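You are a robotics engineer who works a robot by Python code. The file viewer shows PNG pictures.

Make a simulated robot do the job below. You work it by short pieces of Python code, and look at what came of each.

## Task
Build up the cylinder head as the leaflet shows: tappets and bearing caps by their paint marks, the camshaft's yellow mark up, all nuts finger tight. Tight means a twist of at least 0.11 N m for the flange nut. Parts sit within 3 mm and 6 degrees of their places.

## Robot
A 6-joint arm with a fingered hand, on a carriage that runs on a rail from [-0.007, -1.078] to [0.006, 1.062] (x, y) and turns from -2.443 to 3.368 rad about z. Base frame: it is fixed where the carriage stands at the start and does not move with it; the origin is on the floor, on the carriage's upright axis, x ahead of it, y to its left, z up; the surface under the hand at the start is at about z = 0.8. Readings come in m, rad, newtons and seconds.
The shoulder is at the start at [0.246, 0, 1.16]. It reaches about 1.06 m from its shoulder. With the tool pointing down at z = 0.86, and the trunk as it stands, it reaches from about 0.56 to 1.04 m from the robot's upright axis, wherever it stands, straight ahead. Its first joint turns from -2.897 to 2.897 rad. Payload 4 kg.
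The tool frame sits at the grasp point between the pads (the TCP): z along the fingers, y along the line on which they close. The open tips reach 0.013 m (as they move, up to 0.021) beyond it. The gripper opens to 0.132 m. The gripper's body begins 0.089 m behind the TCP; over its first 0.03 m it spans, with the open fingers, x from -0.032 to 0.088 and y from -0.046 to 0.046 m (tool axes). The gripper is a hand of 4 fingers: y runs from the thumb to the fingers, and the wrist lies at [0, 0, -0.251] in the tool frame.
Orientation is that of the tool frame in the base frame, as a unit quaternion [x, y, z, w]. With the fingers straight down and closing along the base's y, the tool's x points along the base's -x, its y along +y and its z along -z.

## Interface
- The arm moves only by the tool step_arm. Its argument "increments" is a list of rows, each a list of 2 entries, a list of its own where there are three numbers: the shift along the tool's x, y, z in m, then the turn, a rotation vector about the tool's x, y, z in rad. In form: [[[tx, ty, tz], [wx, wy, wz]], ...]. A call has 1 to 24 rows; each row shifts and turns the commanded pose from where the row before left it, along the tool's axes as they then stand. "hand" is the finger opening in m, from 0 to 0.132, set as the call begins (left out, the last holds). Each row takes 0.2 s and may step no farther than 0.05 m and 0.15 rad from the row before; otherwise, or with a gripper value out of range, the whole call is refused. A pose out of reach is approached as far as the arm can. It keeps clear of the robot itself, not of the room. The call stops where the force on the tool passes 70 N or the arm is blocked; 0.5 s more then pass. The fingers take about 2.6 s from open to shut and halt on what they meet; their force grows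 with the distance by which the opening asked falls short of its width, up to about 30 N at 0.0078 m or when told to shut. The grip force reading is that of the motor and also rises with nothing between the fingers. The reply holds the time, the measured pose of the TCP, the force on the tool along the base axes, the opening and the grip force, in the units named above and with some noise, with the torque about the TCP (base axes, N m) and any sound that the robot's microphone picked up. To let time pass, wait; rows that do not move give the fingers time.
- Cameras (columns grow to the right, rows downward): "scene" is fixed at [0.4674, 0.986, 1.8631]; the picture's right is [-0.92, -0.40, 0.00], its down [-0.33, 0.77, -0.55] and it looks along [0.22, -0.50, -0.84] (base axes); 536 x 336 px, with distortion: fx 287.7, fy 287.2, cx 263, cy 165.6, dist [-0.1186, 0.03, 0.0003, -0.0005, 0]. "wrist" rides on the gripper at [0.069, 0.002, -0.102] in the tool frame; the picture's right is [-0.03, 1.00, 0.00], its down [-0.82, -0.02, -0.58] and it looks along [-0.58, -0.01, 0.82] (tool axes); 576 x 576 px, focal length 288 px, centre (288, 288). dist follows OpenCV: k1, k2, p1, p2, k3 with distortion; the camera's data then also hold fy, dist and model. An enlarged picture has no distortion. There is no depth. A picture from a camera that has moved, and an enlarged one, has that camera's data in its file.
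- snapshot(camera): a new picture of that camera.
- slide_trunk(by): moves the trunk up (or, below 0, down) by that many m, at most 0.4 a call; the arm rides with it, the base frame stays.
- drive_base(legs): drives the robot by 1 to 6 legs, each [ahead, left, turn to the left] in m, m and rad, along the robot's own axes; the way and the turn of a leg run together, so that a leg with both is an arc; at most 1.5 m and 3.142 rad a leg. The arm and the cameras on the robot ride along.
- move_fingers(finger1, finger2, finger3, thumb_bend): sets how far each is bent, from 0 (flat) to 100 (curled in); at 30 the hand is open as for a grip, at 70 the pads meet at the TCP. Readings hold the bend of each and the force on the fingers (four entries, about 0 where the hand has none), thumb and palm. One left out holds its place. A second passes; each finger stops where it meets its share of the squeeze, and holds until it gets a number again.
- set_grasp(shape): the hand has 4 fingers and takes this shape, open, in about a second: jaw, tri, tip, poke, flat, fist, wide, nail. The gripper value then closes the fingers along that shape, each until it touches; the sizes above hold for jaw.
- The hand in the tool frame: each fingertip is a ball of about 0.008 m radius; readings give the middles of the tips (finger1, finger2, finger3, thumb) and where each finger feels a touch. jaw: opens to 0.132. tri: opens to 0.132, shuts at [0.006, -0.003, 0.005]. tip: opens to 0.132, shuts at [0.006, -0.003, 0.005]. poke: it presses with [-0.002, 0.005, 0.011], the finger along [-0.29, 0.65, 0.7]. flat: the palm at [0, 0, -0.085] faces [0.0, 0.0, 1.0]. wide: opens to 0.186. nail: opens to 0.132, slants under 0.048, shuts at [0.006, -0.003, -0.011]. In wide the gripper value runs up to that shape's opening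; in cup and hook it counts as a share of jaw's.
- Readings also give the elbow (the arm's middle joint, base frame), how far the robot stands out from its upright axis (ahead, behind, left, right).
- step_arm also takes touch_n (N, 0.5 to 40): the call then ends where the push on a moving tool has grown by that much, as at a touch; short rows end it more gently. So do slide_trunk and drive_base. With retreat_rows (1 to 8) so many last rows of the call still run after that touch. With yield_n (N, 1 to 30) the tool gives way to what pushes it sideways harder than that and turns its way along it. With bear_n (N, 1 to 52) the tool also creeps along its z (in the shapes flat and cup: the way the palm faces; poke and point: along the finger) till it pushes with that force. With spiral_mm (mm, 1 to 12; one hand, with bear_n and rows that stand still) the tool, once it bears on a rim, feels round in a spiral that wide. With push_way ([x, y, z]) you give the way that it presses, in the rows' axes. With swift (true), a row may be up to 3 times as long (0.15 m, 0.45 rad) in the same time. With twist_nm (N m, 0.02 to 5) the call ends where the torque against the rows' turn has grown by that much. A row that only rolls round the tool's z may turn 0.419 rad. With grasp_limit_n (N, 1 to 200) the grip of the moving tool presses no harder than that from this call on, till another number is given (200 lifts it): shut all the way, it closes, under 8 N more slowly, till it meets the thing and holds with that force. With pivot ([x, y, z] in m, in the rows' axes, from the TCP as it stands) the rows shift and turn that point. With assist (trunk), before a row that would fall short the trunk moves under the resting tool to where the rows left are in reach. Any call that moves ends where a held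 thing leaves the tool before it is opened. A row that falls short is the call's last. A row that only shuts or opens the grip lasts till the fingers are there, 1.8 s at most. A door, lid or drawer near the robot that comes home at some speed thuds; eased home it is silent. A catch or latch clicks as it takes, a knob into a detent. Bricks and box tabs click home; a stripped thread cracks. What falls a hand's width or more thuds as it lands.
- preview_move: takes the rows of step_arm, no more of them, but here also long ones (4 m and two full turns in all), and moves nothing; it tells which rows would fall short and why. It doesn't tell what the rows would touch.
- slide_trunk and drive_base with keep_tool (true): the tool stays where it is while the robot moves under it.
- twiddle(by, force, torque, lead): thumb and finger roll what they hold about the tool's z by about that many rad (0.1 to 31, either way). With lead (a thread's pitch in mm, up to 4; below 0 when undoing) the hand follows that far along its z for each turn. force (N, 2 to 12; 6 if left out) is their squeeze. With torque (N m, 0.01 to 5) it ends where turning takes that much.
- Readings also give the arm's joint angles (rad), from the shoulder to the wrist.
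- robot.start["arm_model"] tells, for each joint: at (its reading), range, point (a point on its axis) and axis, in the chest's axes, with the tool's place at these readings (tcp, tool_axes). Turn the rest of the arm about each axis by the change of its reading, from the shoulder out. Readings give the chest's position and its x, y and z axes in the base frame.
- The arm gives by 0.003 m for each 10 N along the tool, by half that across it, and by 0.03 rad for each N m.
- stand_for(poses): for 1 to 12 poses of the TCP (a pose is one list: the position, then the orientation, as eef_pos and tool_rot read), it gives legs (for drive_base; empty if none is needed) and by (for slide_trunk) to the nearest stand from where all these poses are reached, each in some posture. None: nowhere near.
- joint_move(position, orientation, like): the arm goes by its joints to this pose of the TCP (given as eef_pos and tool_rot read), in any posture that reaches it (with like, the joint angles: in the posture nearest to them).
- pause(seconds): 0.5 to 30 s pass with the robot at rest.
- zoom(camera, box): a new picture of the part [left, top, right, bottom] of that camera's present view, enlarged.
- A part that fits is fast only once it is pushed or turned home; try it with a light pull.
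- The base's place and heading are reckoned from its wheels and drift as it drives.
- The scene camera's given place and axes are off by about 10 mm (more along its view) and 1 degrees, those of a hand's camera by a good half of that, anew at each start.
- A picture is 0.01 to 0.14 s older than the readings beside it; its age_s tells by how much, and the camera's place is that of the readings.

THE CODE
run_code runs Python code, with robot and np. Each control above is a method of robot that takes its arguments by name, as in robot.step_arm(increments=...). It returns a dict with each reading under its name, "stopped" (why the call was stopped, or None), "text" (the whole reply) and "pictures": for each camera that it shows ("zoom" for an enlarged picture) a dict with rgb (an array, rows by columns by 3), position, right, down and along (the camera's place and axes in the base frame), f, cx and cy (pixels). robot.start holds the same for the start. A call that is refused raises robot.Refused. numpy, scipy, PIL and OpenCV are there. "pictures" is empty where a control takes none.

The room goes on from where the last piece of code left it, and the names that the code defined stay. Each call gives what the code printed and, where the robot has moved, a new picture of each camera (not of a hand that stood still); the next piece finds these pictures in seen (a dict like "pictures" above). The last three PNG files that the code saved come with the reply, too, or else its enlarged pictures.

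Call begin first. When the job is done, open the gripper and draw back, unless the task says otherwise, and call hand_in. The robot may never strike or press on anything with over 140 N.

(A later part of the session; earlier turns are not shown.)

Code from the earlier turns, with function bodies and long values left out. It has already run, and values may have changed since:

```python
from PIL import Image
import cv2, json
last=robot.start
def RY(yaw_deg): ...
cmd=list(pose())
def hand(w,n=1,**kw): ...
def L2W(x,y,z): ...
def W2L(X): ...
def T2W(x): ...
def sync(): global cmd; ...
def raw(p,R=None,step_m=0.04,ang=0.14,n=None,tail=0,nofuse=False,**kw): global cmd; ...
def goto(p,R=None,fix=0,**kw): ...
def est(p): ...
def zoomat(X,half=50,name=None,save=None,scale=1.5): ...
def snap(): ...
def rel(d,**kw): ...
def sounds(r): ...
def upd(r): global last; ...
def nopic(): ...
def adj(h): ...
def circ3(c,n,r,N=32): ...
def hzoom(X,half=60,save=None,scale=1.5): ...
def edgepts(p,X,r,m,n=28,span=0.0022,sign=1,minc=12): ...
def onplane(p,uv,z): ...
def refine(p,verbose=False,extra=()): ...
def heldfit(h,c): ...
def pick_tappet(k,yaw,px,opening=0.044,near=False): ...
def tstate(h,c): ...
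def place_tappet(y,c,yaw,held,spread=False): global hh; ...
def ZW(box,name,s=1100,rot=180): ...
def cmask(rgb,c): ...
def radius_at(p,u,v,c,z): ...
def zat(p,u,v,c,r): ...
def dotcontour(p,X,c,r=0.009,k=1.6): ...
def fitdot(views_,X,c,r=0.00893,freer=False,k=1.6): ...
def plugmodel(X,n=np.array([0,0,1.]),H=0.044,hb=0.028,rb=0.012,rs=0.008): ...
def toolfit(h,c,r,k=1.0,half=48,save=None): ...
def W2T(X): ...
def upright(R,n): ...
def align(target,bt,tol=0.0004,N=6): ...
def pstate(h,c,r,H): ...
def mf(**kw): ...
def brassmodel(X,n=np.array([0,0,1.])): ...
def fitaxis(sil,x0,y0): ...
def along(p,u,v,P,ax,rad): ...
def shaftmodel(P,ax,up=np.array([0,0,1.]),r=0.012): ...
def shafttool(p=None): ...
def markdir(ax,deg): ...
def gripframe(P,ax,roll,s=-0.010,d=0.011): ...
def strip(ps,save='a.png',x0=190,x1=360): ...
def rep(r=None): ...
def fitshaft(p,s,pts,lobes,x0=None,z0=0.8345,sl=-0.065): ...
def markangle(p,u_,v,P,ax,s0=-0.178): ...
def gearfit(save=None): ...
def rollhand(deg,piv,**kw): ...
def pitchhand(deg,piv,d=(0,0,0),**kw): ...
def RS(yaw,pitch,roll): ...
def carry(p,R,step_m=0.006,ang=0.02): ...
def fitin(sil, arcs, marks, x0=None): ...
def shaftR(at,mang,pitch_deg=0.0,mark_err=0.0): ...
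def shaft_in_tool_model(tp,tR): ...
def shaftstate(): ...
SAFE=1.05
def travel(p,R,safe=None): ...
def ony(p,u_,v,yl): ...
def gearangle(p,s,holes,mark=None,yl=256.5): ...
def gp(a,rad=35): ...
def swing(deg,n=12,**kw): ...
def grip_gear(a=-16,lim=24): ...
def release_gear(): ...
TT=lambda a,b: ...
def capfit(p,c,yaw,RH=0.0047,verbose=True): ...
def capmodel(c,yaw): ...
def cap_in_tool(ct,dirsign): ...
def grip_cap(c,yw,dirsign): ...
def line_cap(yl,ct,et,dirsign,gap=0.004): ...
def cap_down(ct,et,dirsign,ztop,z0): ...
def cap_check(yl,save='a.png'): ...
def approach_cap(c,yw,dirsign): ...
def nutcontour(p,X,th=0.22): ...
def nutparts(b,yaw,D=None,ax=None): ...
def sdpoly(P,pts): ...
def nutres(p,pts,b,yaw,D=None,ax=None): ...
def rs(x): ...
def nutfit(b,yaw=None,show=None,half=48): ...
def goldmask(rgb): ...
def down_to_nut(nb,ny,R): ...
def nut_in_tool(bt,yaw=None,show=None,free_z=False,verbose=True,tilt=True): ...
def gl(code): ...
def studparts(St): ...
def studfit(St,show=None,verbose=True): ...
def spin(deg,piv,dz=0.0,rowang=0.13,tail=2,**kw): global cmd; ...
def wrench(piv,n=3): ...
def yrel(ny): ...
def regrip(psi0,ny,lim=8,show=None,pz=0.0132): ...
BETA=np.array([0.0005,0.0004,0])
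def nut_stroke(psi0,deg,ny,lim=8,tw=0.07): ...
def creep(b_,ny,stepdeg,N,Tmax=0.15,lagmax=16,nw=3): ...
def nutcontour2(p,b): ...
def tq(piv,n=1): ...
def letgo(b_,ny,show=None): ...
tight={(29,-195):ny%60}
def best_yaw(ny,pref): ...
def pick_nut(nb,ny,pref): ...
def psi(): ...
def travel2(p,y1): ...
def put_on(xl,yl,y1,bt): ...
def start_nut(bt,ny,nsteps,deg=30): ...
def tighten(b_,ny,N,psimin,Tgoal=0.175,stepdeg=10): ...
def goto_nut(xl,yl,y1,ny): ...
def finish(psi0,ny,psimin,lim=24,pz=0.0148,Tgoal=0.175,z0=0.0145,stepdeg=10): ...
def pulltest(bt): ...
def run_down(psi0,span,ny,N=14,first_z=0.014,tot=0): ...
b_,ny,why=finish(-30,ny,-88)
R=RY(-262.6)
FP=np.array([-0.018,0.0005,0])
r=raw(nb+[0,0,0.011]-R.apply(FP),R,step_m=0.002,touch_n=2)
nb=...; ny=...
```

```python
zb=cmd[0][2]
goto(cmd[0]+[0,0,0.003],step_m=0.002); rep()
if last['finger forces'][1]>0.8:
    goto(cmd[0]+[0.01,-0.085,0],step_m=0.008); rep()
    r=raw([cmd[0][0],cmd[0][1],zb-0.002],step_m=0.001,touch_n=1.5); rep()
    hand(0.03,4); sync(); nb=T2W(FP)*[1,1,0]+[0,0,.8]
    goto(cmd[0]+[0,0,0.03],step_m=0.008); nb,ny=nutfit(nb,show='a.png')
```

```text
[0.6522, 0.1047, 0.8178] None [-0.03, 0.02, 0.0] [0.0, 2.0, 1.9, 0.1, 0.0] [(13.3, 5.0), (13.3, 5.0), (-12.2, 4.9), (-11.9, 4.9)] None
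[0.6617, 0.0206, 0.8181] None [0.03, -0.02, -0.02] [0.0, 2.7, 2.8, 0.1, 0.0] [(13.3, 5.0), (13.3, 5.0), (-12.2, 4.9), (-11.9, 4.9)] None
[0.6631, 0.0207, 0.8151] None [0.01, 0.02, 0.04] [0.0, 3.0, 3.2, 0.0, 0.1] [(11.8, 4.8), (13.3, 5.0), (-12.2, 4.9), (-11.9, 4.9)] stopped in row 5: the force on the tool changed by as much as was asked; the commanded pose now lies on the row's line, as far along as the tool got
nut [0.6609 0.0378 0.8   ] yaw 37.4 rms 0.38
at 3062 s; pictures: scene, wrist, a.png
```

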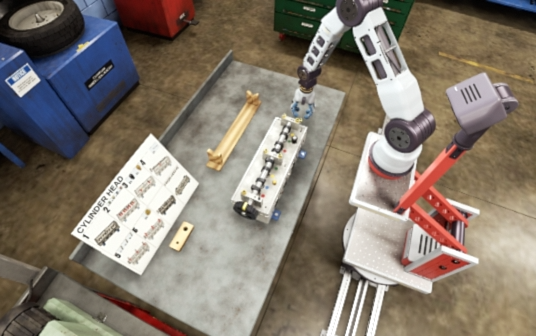

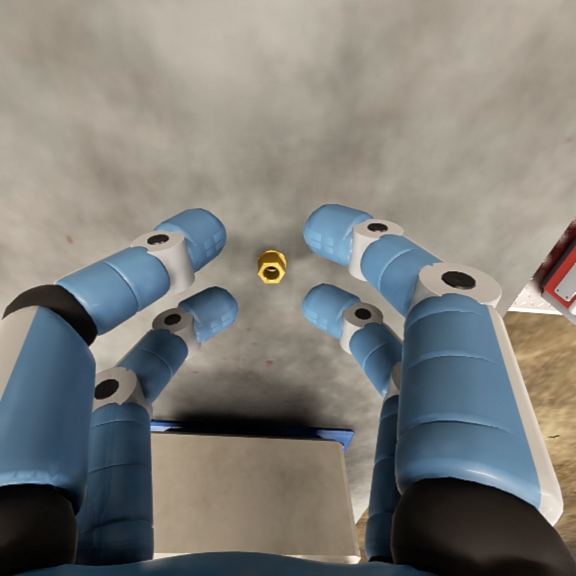

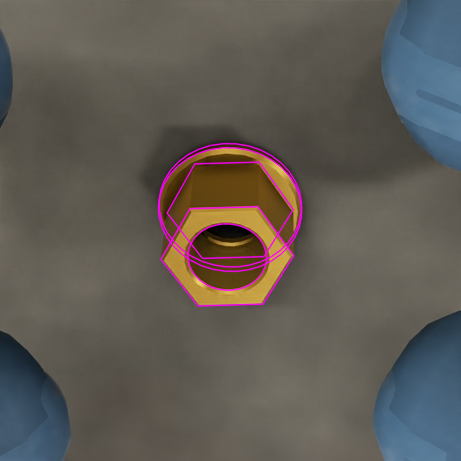

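```python
bt,ny,tl=pick_nut(nb,ny,-262)
```

```text
nut [0.6604 0.0383 0.8   ] yaw 37.1 rms 0.64
True [0.6594 0.0559 0.8147]
nut [0.6604 0.0389 0.8   ] yaw 36.9 rms 0.70
[0.017  0.0012 0.0157]
nut [0.6606 0.0388 0.8   ] yaw 36.5 rms 0.71
[0.0179 0.0009 0.0157]
[0.6588, 0.0564, 0.8155] [-0.06, 0.2, 0.18] [0.0, 0.01, -0.02] [4.8, 0.0, 0.0, 0.0, 4.8] [(10.9, 4.2), (5.7, 4.0), (-6.3, 4.0), (-12.9, 4.3)] None
[0.6577, 0.0574, 0.8303] None [0.0, 0.0, -0.02] [4.8, 0.0, 0.0, 0.0, 5.0] [(10.9, 4.2), (5.7, 4.0), (-6.3, 4.0), (-12.9, 4.3)] None
nut in tool [18.48 -0.53 12.68] yaw rel 29.6 tilt y -2.8 x 1.8 103 rms 0.43
at 3070 s; pictures: scene, wrist, a.png
```

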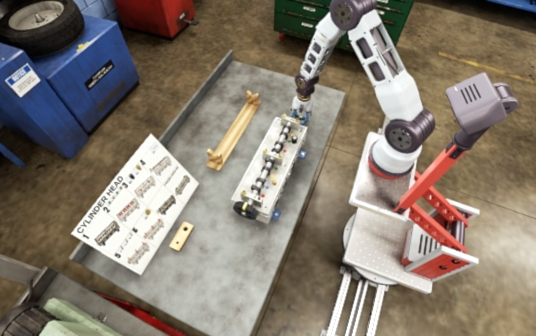

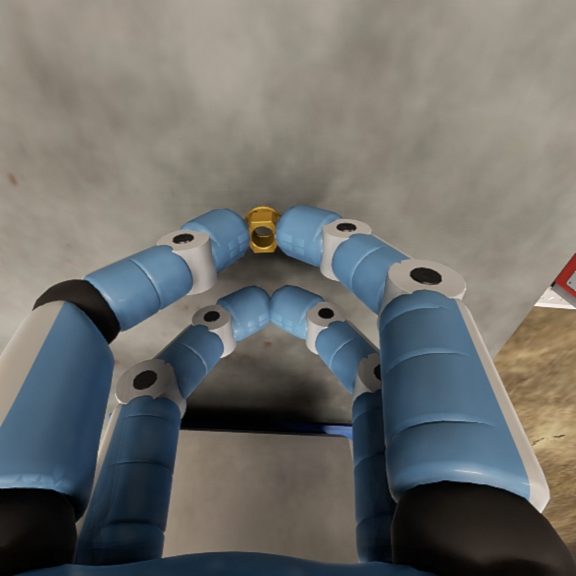

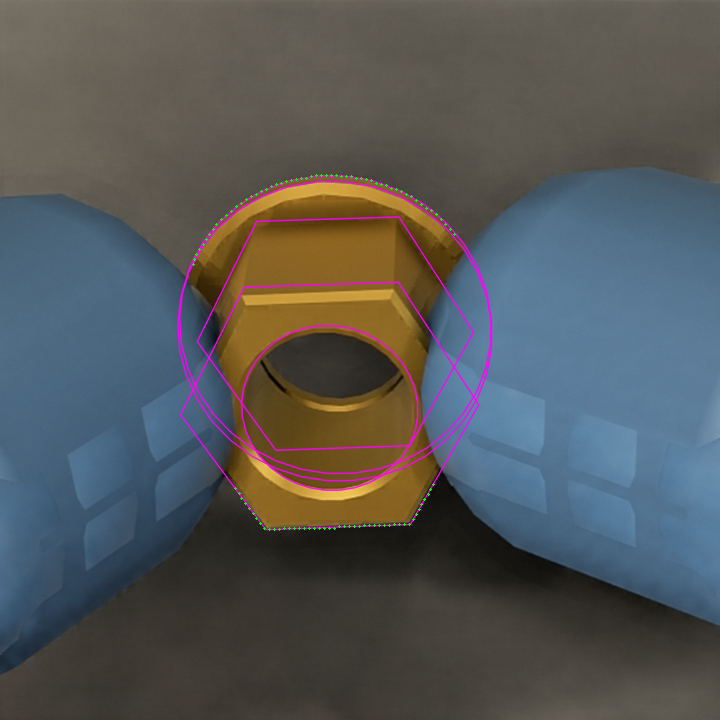

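```python
bt[2]=0.0134
res_=put_on(-29,195,-48,bt)
if res_:
    bt,ny,tl=res_
    if W2L(T2W(bt))[2]<55.5 and abs(tl).max()<5:
        ny,ok=start_nut(bt,ny,4); print(ok,last['finger forces'])
        if not ok: ok=pulltest(bt); print(ok)
```

```text
nut in tool [18.28 -0.72 13.4 ] yaw rel 29.6 tilt y -2.6 x 1.7 111 rms 12.35
stud off [-0.27  0.2 ] hole [0.54 0.45] 175 med 0.29
 err [ -0.08   0.46 -35.74]
 err [ -0.07   0.47 -35.74]
 err [  0.31  -0.46 -35.74]
 err [  0.31  -0.44 -35.74]
 err [  0.31  -0.44 -35.74]
 err [ -1.     0.06 -35.74]
 err [ -0.07   0.44 -35.74]
 err [  0.32  -0.48 -35.74]
nut in tool [18.63 -0.32 13.4 ] yaw rel -29.1 tilt y -2.1 x -0.2 109 rms 6.28
[-29.349  195.3835  54.6982] [-1.22  0.14 -0.37] True
nut in tool [18.38 -0.23 13.4 ] yaw rel -29.0 tilt y -1.6 x -0.4 111 rms 6.83
[-29.2227 195.3743  54.3944] [-0.42  0.16  0.45] True
nut in tool [18.36 -0.39 13.4 ] yaw rel -29.2 tilt y -1.4 x -0.3 108 rms 5.83
[-29.2393 195.3499  54.3435] [-0.63 -0.56  0.85] True
-77.8 None [-1.  -0.   2.4] 0.023 [18.8 -0.2 13.4] lag 5.9 [ 8.3 -5. ] [-28.9 195.8  53.6]
False [5.4, 0.0, 0.0, 0.1, 6.3, 0.0]
 up 0.6 [-2.35  -0.765  1.415] 0.9863
 up 1.2 [-0.95 -0.16  0.83] 0.9866
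 up 1.8 [-0.685  0.15  -1.7  ] 0.9879
True
at 3105 s; pictures: scene, wrist, b.png, a.png
```

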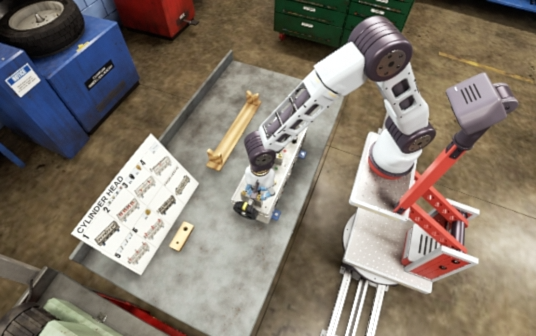

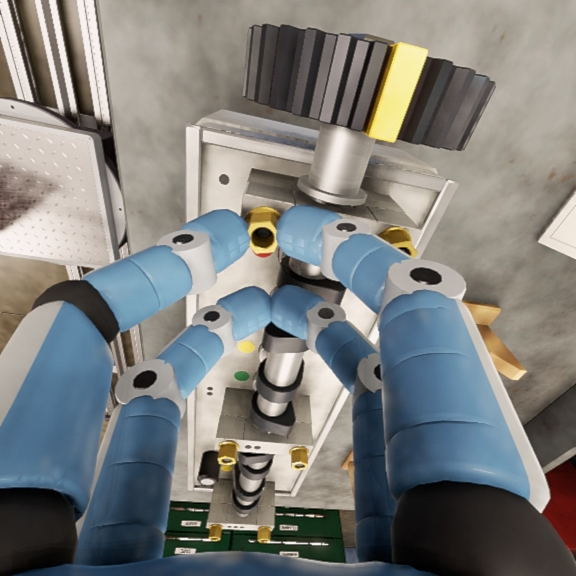

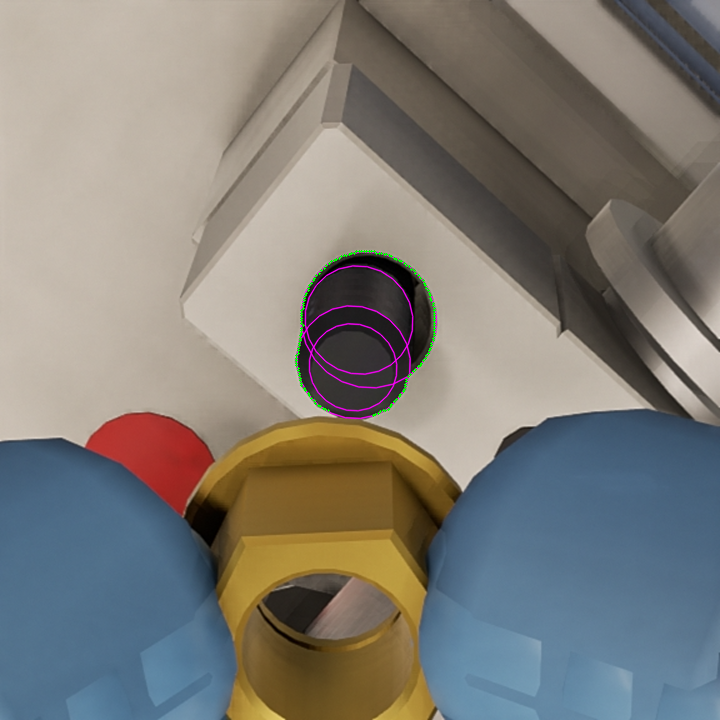

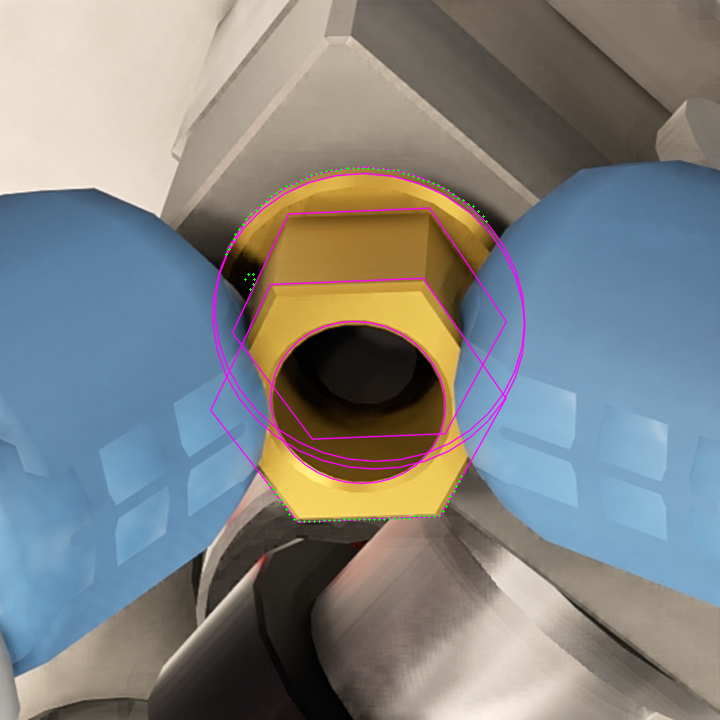

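```python
def goldmask(rgb):
    a=cv2.GaussianBlur(rgb.astype(np.float32),(0,0),0.8); m=(a[...,0]-a[...,2])/(a[...,0]+a[...,2]+20)
    m=np.where((a[...,1]-a[...,2])<0.3*(a[...,0]-a[...,2]),0,m)
    return np.where((a[...,0]>235)&(a[...,1]>235)&(a[...,0]-a[...,2]>25),0.5,m)
b_,ny,tl=nut_in_tool(bt,ny,show='a.png')
```

```text
nut in tool [18.28 -0.36 13.4 ] yaw rel -26.9 tilt y -0.9 x -0.3 102 rms 0.79
at 3105 s; pictures: a.png
```

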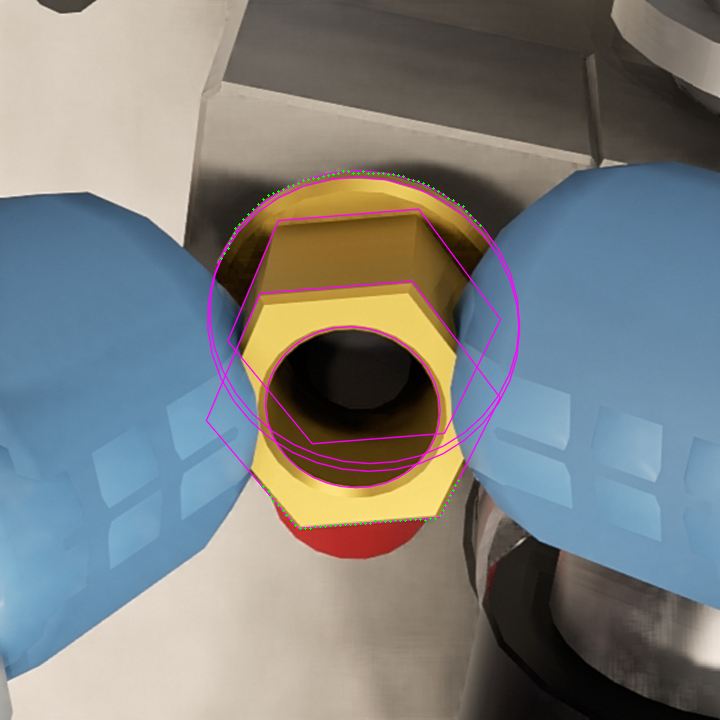

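```python
r=spin(90,bt-BETA*.5,dz=0.0003,twist_nm=0.13); b_,ny,tl=nut_in_tool(bt,ny-90); print(psi(),r['stopped'],last['mean force'])
if not r['stopped']:
    b_,ny,seated,tot=run_down(-45,120,ny,N=3,first_z=0.0135,tot=116)
    if not seated and max(last['finger forces'][1:4])<0.6:
        b_,ny,seated,tot=run_down(-97,60,ny,N=19,first_z=0.014,tot=tot)
```

```text
nut in tool [17.54  0.09 13.4 ] yaw rel -25.0 tilt y -2.2 x 0.3 101 rms 0.63
-167.77074885778376 None [-1.61, -0.51, 1.87]
base [-29.3 194.7  53. ] from -42 to -168 lag 2.9 F [-0.9 -0.1  0.2] T -0.001 [7.6, 0.1, 0.0, 0.1, 7.6] total 240
base [-29.4 194.8  52.3] from -45 to -168 lag 3.2 F [ 0.1  0.9 -0.1] T 0.013 [6.6, 0.0, 0.0, 0.0, 7.5] total 360
base [-29.5 195.2  51.6] from -44 to -168 lag 3.1 F [ 1.3 -1.3 -0.2] T 0.018 [8.4, 0.1, 0.1, 0.0, 7.0] total 481
base [-29.3 195.3  50.5] from -105 to -160 lag 2.0 F [ 0.2  0.2 -0.3] T 0.018 [7.1, 0.0, 0.0, 0.1, 7.2] total 535
base [-29.1 195.3  50.5] from -98 to -160 lag 1.7 F [-0.3  0.4  0. ] T 0.012 [7.6, 0.0, 0.0, 0.0, 8.1] total 596
base [-29.7 195.2  50.8] from -98 to -160 lag 2.0 F [-0.5 -0.2 -0.1] T 0.060 [7.6, 0.0, 0.0, 0.0, 7.9] total 656
base [-29.2 195.3  50.2] from -97 to -160 lag 2.3 F [-0.4 -1.8 -0.2] T -0.011 [9.1, 0.0, 0.1, 0.0, 7.2] total 717
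base [-29.5 195.   50.3] from -97 to -161 lag 2.6 F [-0.6  0.9 -0.4] T -0.039 [6.8, 0.1, 0.2, 0.0, 7.8] total 778
base [-28.9 195.   50.1] from -97 to -160 lag 2.3 F [-1.2  0.2 -0.2] T 0.021 [6.4, 0.0, 0.0, 0.0, 7.1] total 839
base [-29.1 195.3  50. ] from -97 to -161 lag 2.3 F [-0.5 -0.3 -0.2] T 0.013 [7.0, 0.0, 0.0, 0.1, 7.3] total 900
base [-29.3 195.3  49.8] from -98 to -161 lag 2.5 F [ 0.8 -0.3 -0.2] T -0.011 [6.9, 0.1, 0.0, 0.0, 6.7] total 960
base [-29.2 195.1  48.9] from -97 to -161 lag 2.8 F [-0.3  0.9 -0.1] T 0.033 [6.5, 0.0, 0.0, 0.1, 7.5] total 1021
base [-29.3 195.5  48.8] from -97 to -160 lag 2.8 F [-0.3  0.7  0.1] T 0.006 [6.1, 0.1, 0.1, 0.0, 6.7] total 1082
base [-28.9 195.5  48.7] from -97 to -160 lag 3.1 F [-0.4 -0.8 -0.4] T -0.039 [6.9, 0.0, 0.0, 0.1, 6.3] total 1143
base [-28.8 195.2  49. ] from -97 to -160 lag 3.0 F [-1.3 -0.9 -0.2] T 0.029 [8.2, 0.0, 0.0, 0.1, 8.1] total 1204
base [-28.7 195.2  48.6] from -97 to -160 lag 2.2 F [-1.4  0.2  0.3] T 0.011 [7.2, 0.1, 0.1, 0.0, 7.8] total 1265
base [-29.2 195.6  48.3] from -97 to -161 lag 2.8 F [0.1 0.5 0. ] T 0.011 [6.4, 0.0, 0.0, 0.1, 7.0] total 1326
base [-28.5 195.   47.5] from -97 to -160 lag 1.9 F [-0.9 -3.  -0.1] T -0.002 [9.7, 0.0, 0.0, 0.1, 6.2] total 1387
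base [-28.8 194.9  47.5] from -98 to -161 lag 2.4 F [-0.6  0.6  0.1] T 0.007 [6.6, 0.1, 0.0, 0.0, 7.3] total 1447
   stop at -160 lag 40.2 T 0.012 [-3.8 -1.5  0.3] 
base [-29.1 194.8  47.2] from -97 to -160 lag 40.2 F [-3.8 -1.5  0.3] T 0.012 [7.2, 0.1, 0.1, 0.0, 7.4] total 1470
at 3320 s; pictures: scene, wrist, a.png
```

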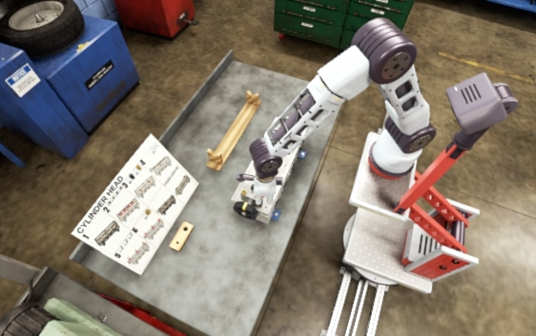

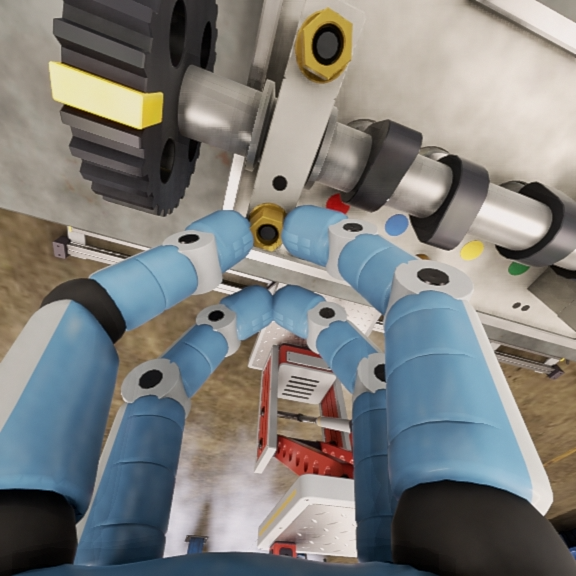

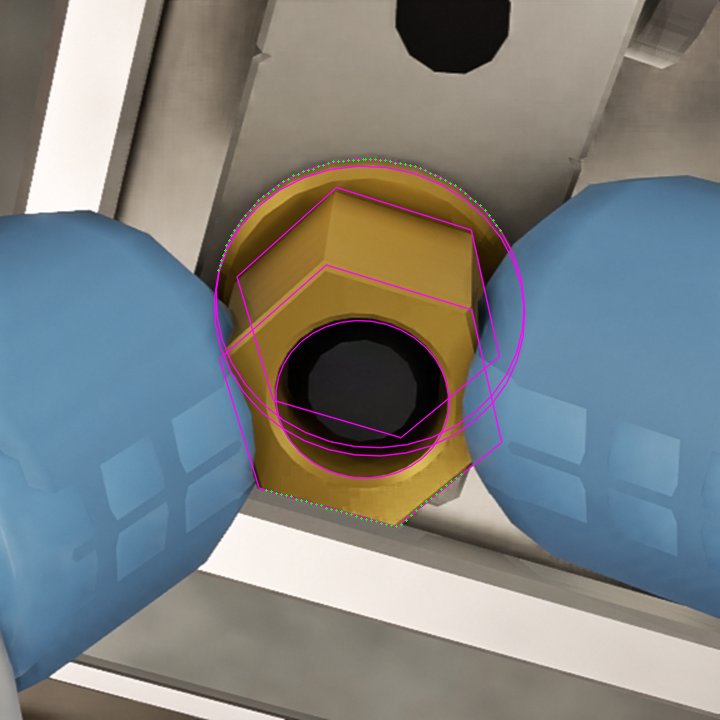

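```python
b_,ny,why=finish(-120,ny,-166)
if why=='range':
    b_,ny,why=finish(-115,ny,-166,stepdeg=6)
```

```text
[-28.3344 195.3281  47.4991] -119.86549827087882 nut 60.0 [21.3, 0.0, 0.0, 0.1, 20.5, 0.0]
psi -129.9 nut 53.9 (+6.0) lag 3.8 T 0.031 [ 1.2 -0.7  0.1] 22.3 20.8 gap 21.3 touch z [5.9, 4.2]
psi -139.9 nut 45.4 (+8.6) lag 5.2 T 0.057 [-0.1 -2.2 -0. ] 22.6 21.1 gap 21.3 touch z [5.2, 3.6]
psi -149.9 nut 37.1 (+8.2) lag 7.0 T 0.105 [-2.5 -0.9 -1.9] 21.6 22.4 gap 21.6 touch z [5.0, 4.0]
psi -154.9 nut 32.7 (+4.5) lag 7.6 T 0.114 [-1.2 -1.3 -0.2] 22.8 22.3 gap 21.6 touch z [4.9, 3.4]
psi -159.9 nut 28.4 (+4.3) lag 8.3 T 0.133 [ 0.1 -0.8  0. ] 23.2 22.4 gap 21.7 touch z [5.3, 3.5]
psi -164.9 nut 24.2 (+4.3) lag 9.0 T 0.117 [-0.1  0.8  0.1] 21.9 22.7 gap 22.4 touch z [5.1, 4.3]
range
[-28.4432 195.1378  47.3962] -94.54280946504248 nut 25.8 [22.0, 0.0, 0.0, 0.0, 21.4, 0.1]
psi -100.5 nut 25.3 (+0.5) lag 5.9 T 0.073 [ 0.7  0.8 -0.1] 23.1 22.3 gap 22.0 touch z [5.3, 3.8]
psi -106.5 nut 23.4 (+1.9) lag 10.0 T 0.165 [ 0.2  0.5 -0. ] 24.2 24.2 gap 23.0 touch z [5.7, 3.4]
psi -111.5 nut 19.4 (+4.0) lag 10.9 T 0.167 [-1.3  0.5 -0. ] 23.7 24.9 gap 23.0 touch z [4.3, 4.5]
psi -116.5 nut 15.9 (+3.5) lag 12.4 T 0.183 [-1.3  0.2 -0. ] 24.1 25.4 gap 23.0 touch z [4.4, 4.0]
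   held 0.190
tight
at 3408 s; pictures: scene, wrist, a.png
```

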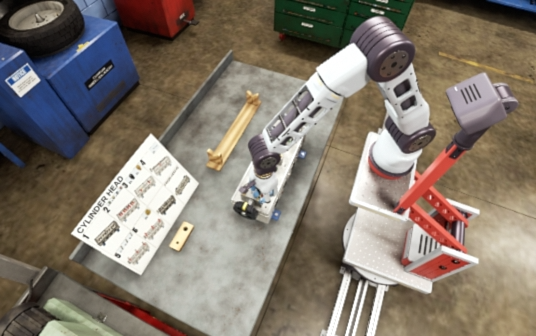

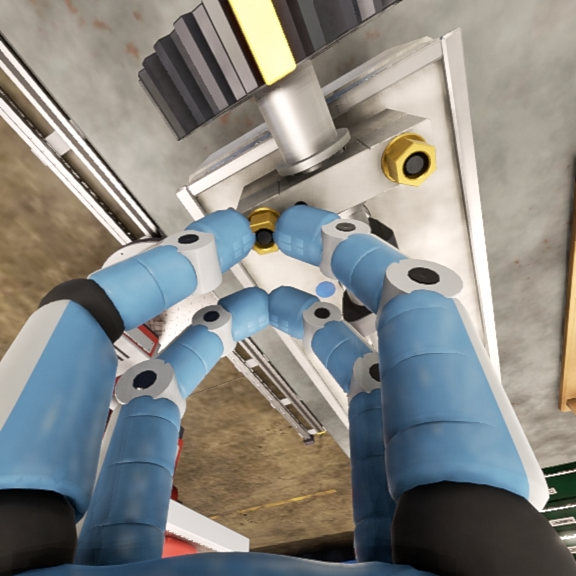

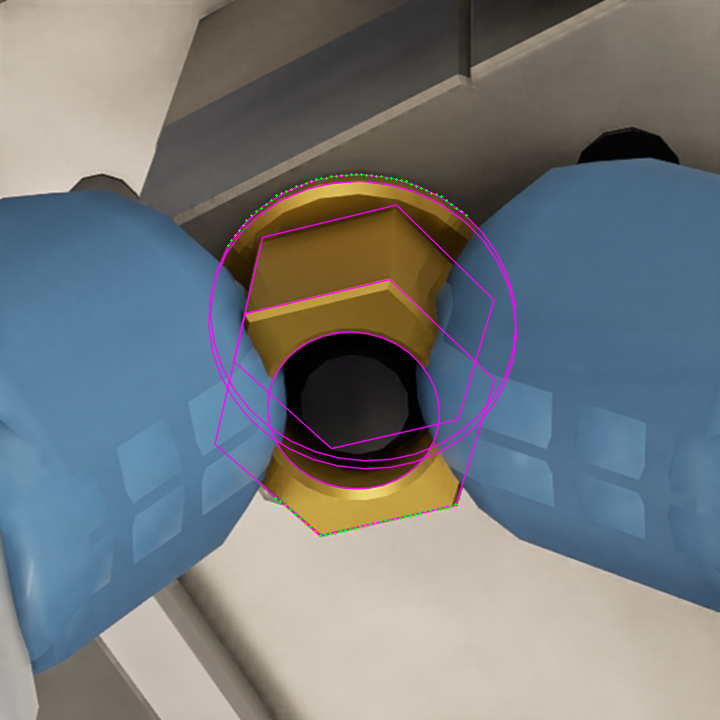

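```python
ny=letgo(b_,ny); tight[(-29,195)]=ny%60; print(tight)
goto([cmd[0][0],cmd[0][1],SAFE]); hand(0.1)
ims=[]
for yl in (195,0,-195):
    travel2(L2W(35,yl,SAFE*1000-919.5),-0.3); goto(L2W(35,yl,118),fix=1,tail=1)
    q=snap(); ims.append(q['rgb'][:400])
    for xl in (-29,29):
        b2,n2_,tl=nut_in_tool(W2T(L2W(xl,yl,47.3)),tight[(xl,yl)],free_z=True,tilt=False,verbose=False); print((xl,yl),np.round(W2L(T2W(b2)),1),'angle %.1f was %.1f'%(n2_%60,tight[(xl,yl)]))
Image.fromarray(np.vstack(ims)).save('b.png')
travel2(L2W(0,300,100),-90.3); goto(L2W(0,300,90),fix=1); p=zoomat(L2W(0,250,35),90,save='a.png',scale=1.5)
```

```text
free: nut 17.3 [-28.8427 195.0852  48.6122] tilt [-0.6205  0.0695] [-0.315 -0.395  0.16 ]
{(29, -195): np.float64(30.313104471187042), (-29, -195): np.float64(0.33902665053503434), (29, 0): np.float64(4.847904944126867), (-29, 0): np.float64(11.815628073317157), (29, 195): np.float64(52.88013263930429), (-29, 195): np.float64(17.32014067547243)}
(-29, 195) [-29.  195.   48.2] angle 16.1 was 17.3
(29, 195) [ 29.4 195.1  47.6] angle 53.3 was 52.9
(-29, 0) [-29.8  -0.1  48.5] angle 8.0 was 11.8
(29, 0) [28.5 -0.2 47.7] angle 5.1 was 4.8
(-29, -195) [ -29.6 -194.4   48.4] angle 54.5 was 0.3
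(29, -195) [  28.7 -194.4   47.7] angle 30.2 was 30.3
at 3433 s; pictures: scene, wrist, b.png, a.png
```

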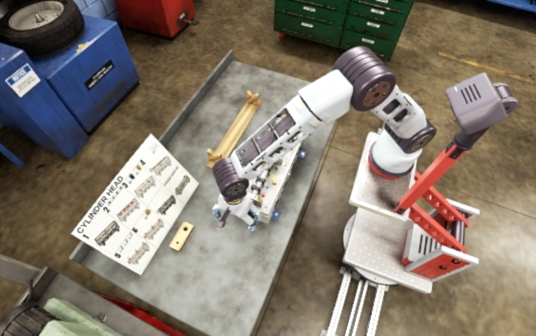

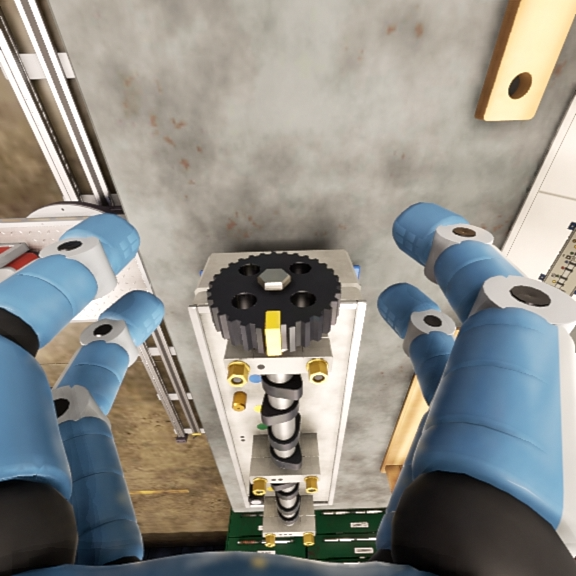

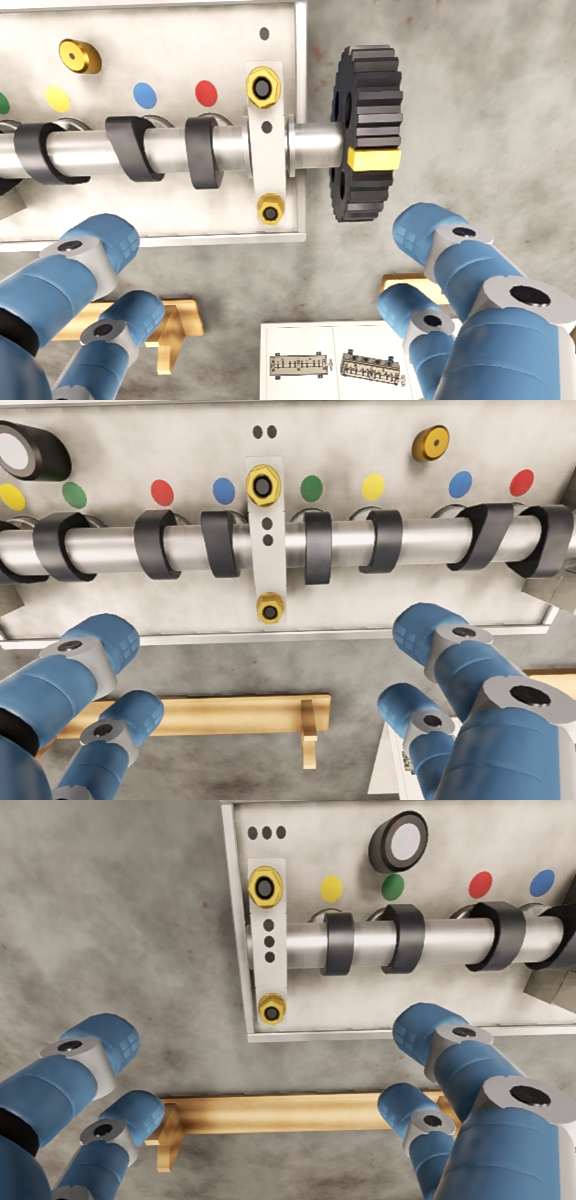

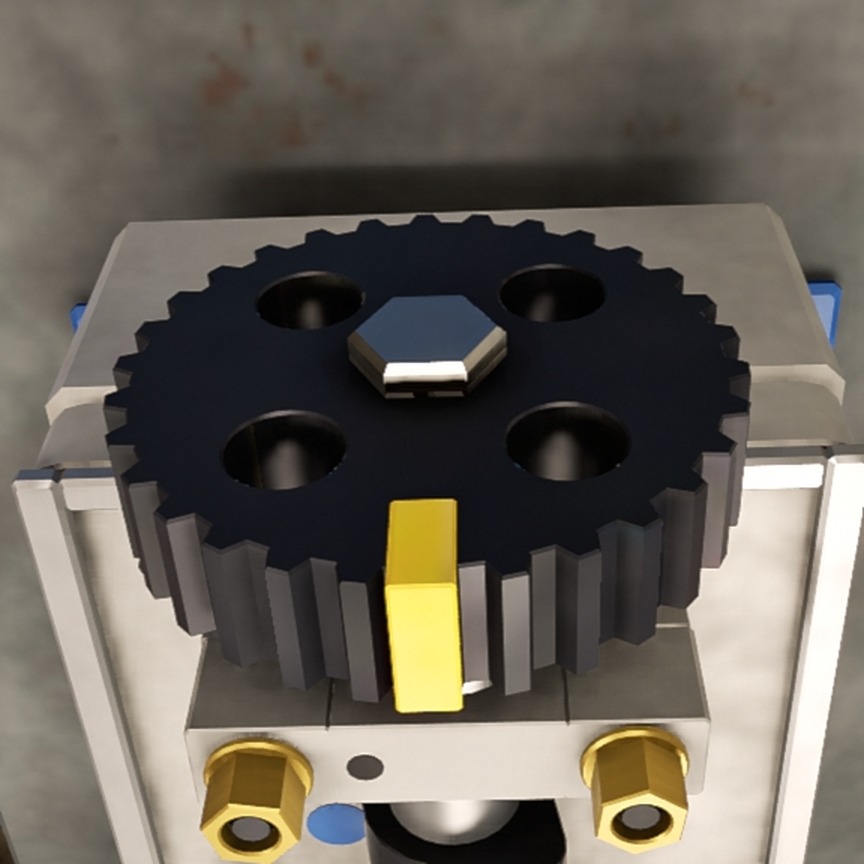

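```python
gearangle(p,1.5,[(311,299),(552,293),(284,449),(568,441)],(421,543))
goto([cmd[0][0],cmd[0][1],SAFE])
b_,ny=goto_nut(29,195,-67.1,tight[(29,195)])
b_,ny,why=finish(-67,ny,-86,z0=b_[2],stepdeg=5,Tgoal=0.16)
ny=letgo(b_,ny); tight[(29,195)]=ny%60
b_,ny=goto_nut(29,0,5,tight[(29,0)])
b_,ny,why=finish(5,ny,-60,z0=b_[2],stepdeg=5,Tgoal=0.16)
ny=letgo(b_,ny,'a.png'); tight[(29,0)]=ny%60
```

```text
centre [-0.2712 27.8883] radii [26.0376 25.7906 25.9961 26.0726] angle [-0.5577 -0.0317 -0.1113 -0.1056] -0.2015810948436414
mark -0.18447739411569392
nut in tool [17.94  0.15 17.46] yaw rel -29.9 tilt y -0.0 x -0.0 192 rms 0.63
nut 53.0
[ 28.2982 194.7904  47.956 ] -67.03711411618504 nut 52.8 [22.6, 0.0, 0.1, 0.0, 24.3, 0.0]
psi -72.0 nut 52.8 (+0.0) lag 4.8 T 0.050 [ 0.1 -1.5 -0.1] 24.5 25.1 gap 21.7 touch z [5.3, 4.8]
psi -77.0 nut 51.5 (+1.2) lag 8.6 T 0.144 [-0.1 -1.1  0.1] 25.4 26.0 gap 21.5 touch z [4.9, 5.3]
psi -82.0 nut 51.4 (+0.1) lag 13.4 T 0.197 [ 1.  -0.3  0.4] 26.8 26.5 gap 21.5 touch z [5.6, 5.7]
   held 0.187
tight
free: nut 52.7 [ 28.4851 195.2934  47.6285] tilt [-0.2839 -0.0841] [ 0.25  -0.365  0.165]
nut in tool [18.46  1.95 17.48] yaw rel 29.7 tilt y 0.0 x -0.3 206 rms 3.29
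nut 4.7
[28.7176  0.2057 48.1195] 5.0014146552896745 nut 4.9 [20.2, 0.0, 0.1, 0.0, 20.0, 0.0]
psi 0.0 nut 4.8 (+0.1) lag 4.8 T 0.053 [-1.1 -1.6  0. ] 20.0 21.5 gap 23.4 touch z [3.6, 4.3]
psi -5.0 nut 4.1 (+0.7) lag 9.1 T 0.106 [-0.6 -1.3 -0.1] 21.8 23.0 gap 23.4 touch z [3.7, 3.6]
psi -10.0 nut 0.7 (+3.4) lag 10.7 T 0.198 [ 2.1 -0.1  0. ] 23.5 23.7 gap 21.8 touch z [3.8, 4.2]
psi -15.0 nut 0.3 (+0.4) lag 15.3 T 0.202 [ 0.7 -0.8  0. ] 24.0 24.6 gap 21.8 touch z [3.6, 4.1]
   held 0.190
tight
free: nut 0.5 [28.3597 -0.3069 48.3276] tilt [0.4612 0.133 ] [ 0.155  0.21  -0.145]
at 3527 s; pictures: scene, wrist, a.png
```

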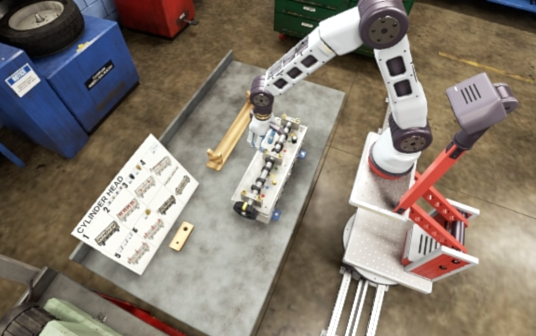

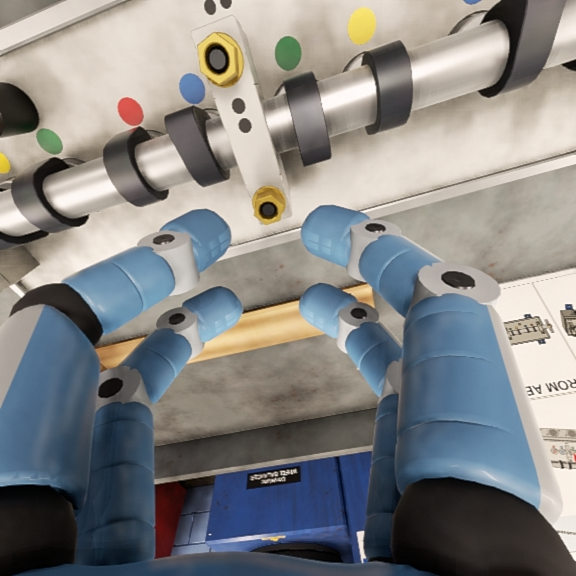

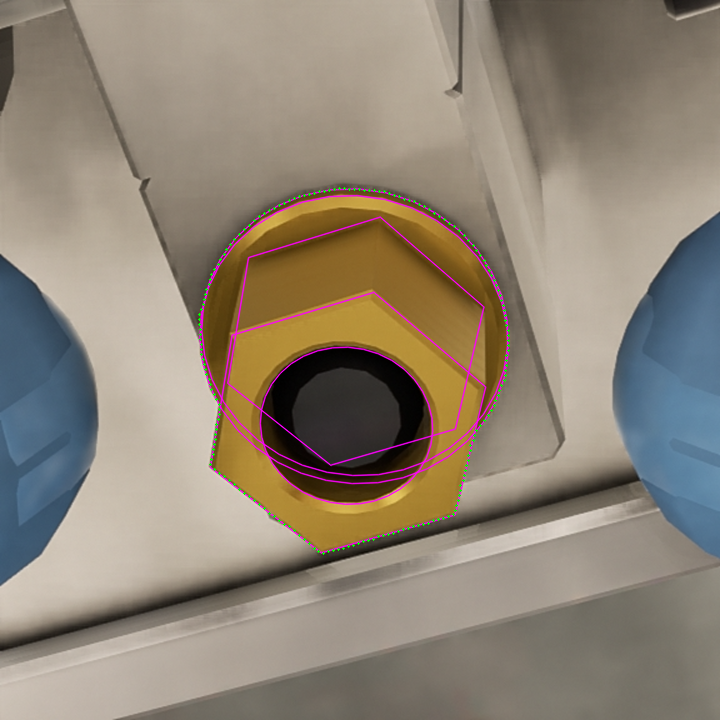

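```python
goto([cmd[0][0],cmd[0][1],SAFE+0.02]); upd(robot.set_grasp(shape='jaw')); hand(0.12,2,grasp_limit_n=200)
travel2(L2W(0,300,150),-90.3); goto(L2W(0,300,90),fix=1,step_m=0.02); p=zoomat(L2W(0,250,35),90,save='b.png',scale=0.8)
goto(cmd[0]+[0,0,0.15],step_m=0.03)
travel2(np.array([0.80,0.38,1.22]),0)
upd(robot.pause(seconds=2)); rep()
q=snap(); Image.fromarray(q['rgb']).resize((1000,1000),Image.LANCZOS).save('a.png')
```

```text
[0.7992, 0.3791, 1.2209] [-0.21, 0.3, 0.19] [0.01, 0.03, 0.01] [0.0, 0.1, 0.0, 0.0, 0.0] [(67.7, 5.2), (67.5, 4.7), (-68.0, 4.8), (-68.1, 5.1)] None
at 3541 s; pictures: scene, wrist, b.png, a.png
```

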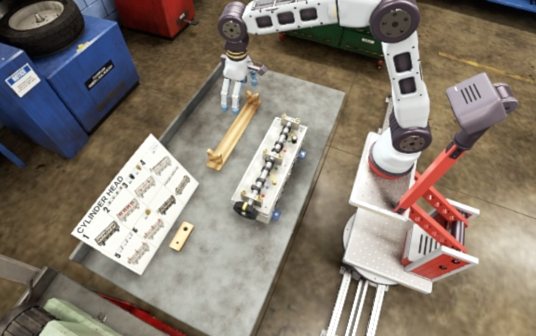

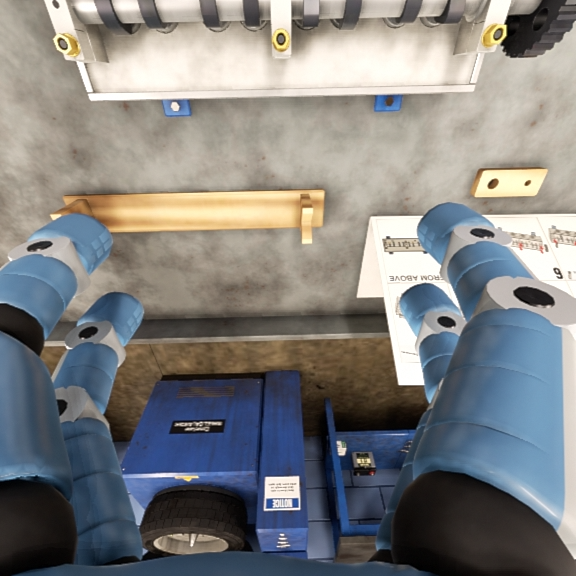

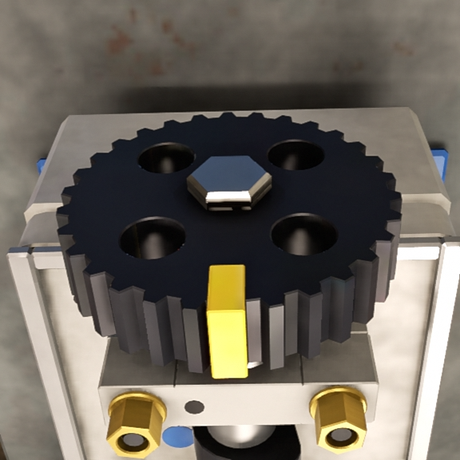

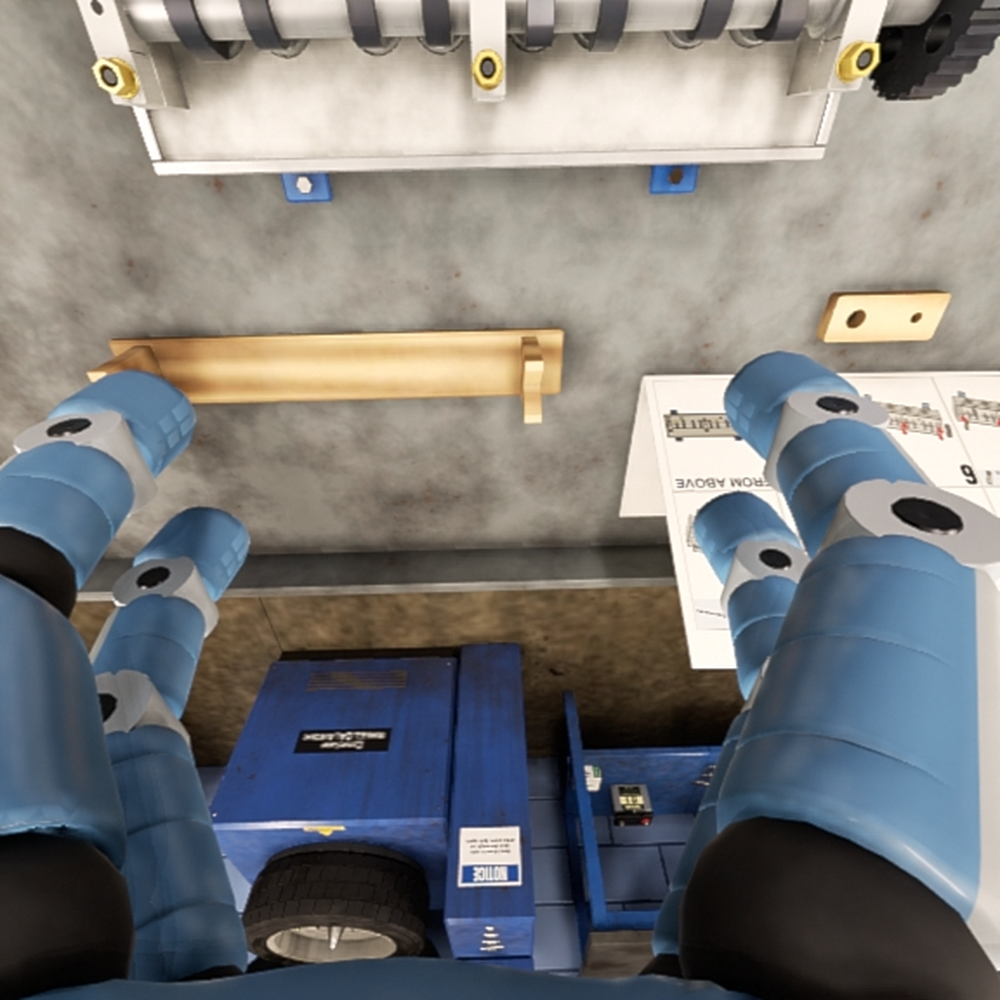

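Request:
hand_in()

```text
Handed in.
```

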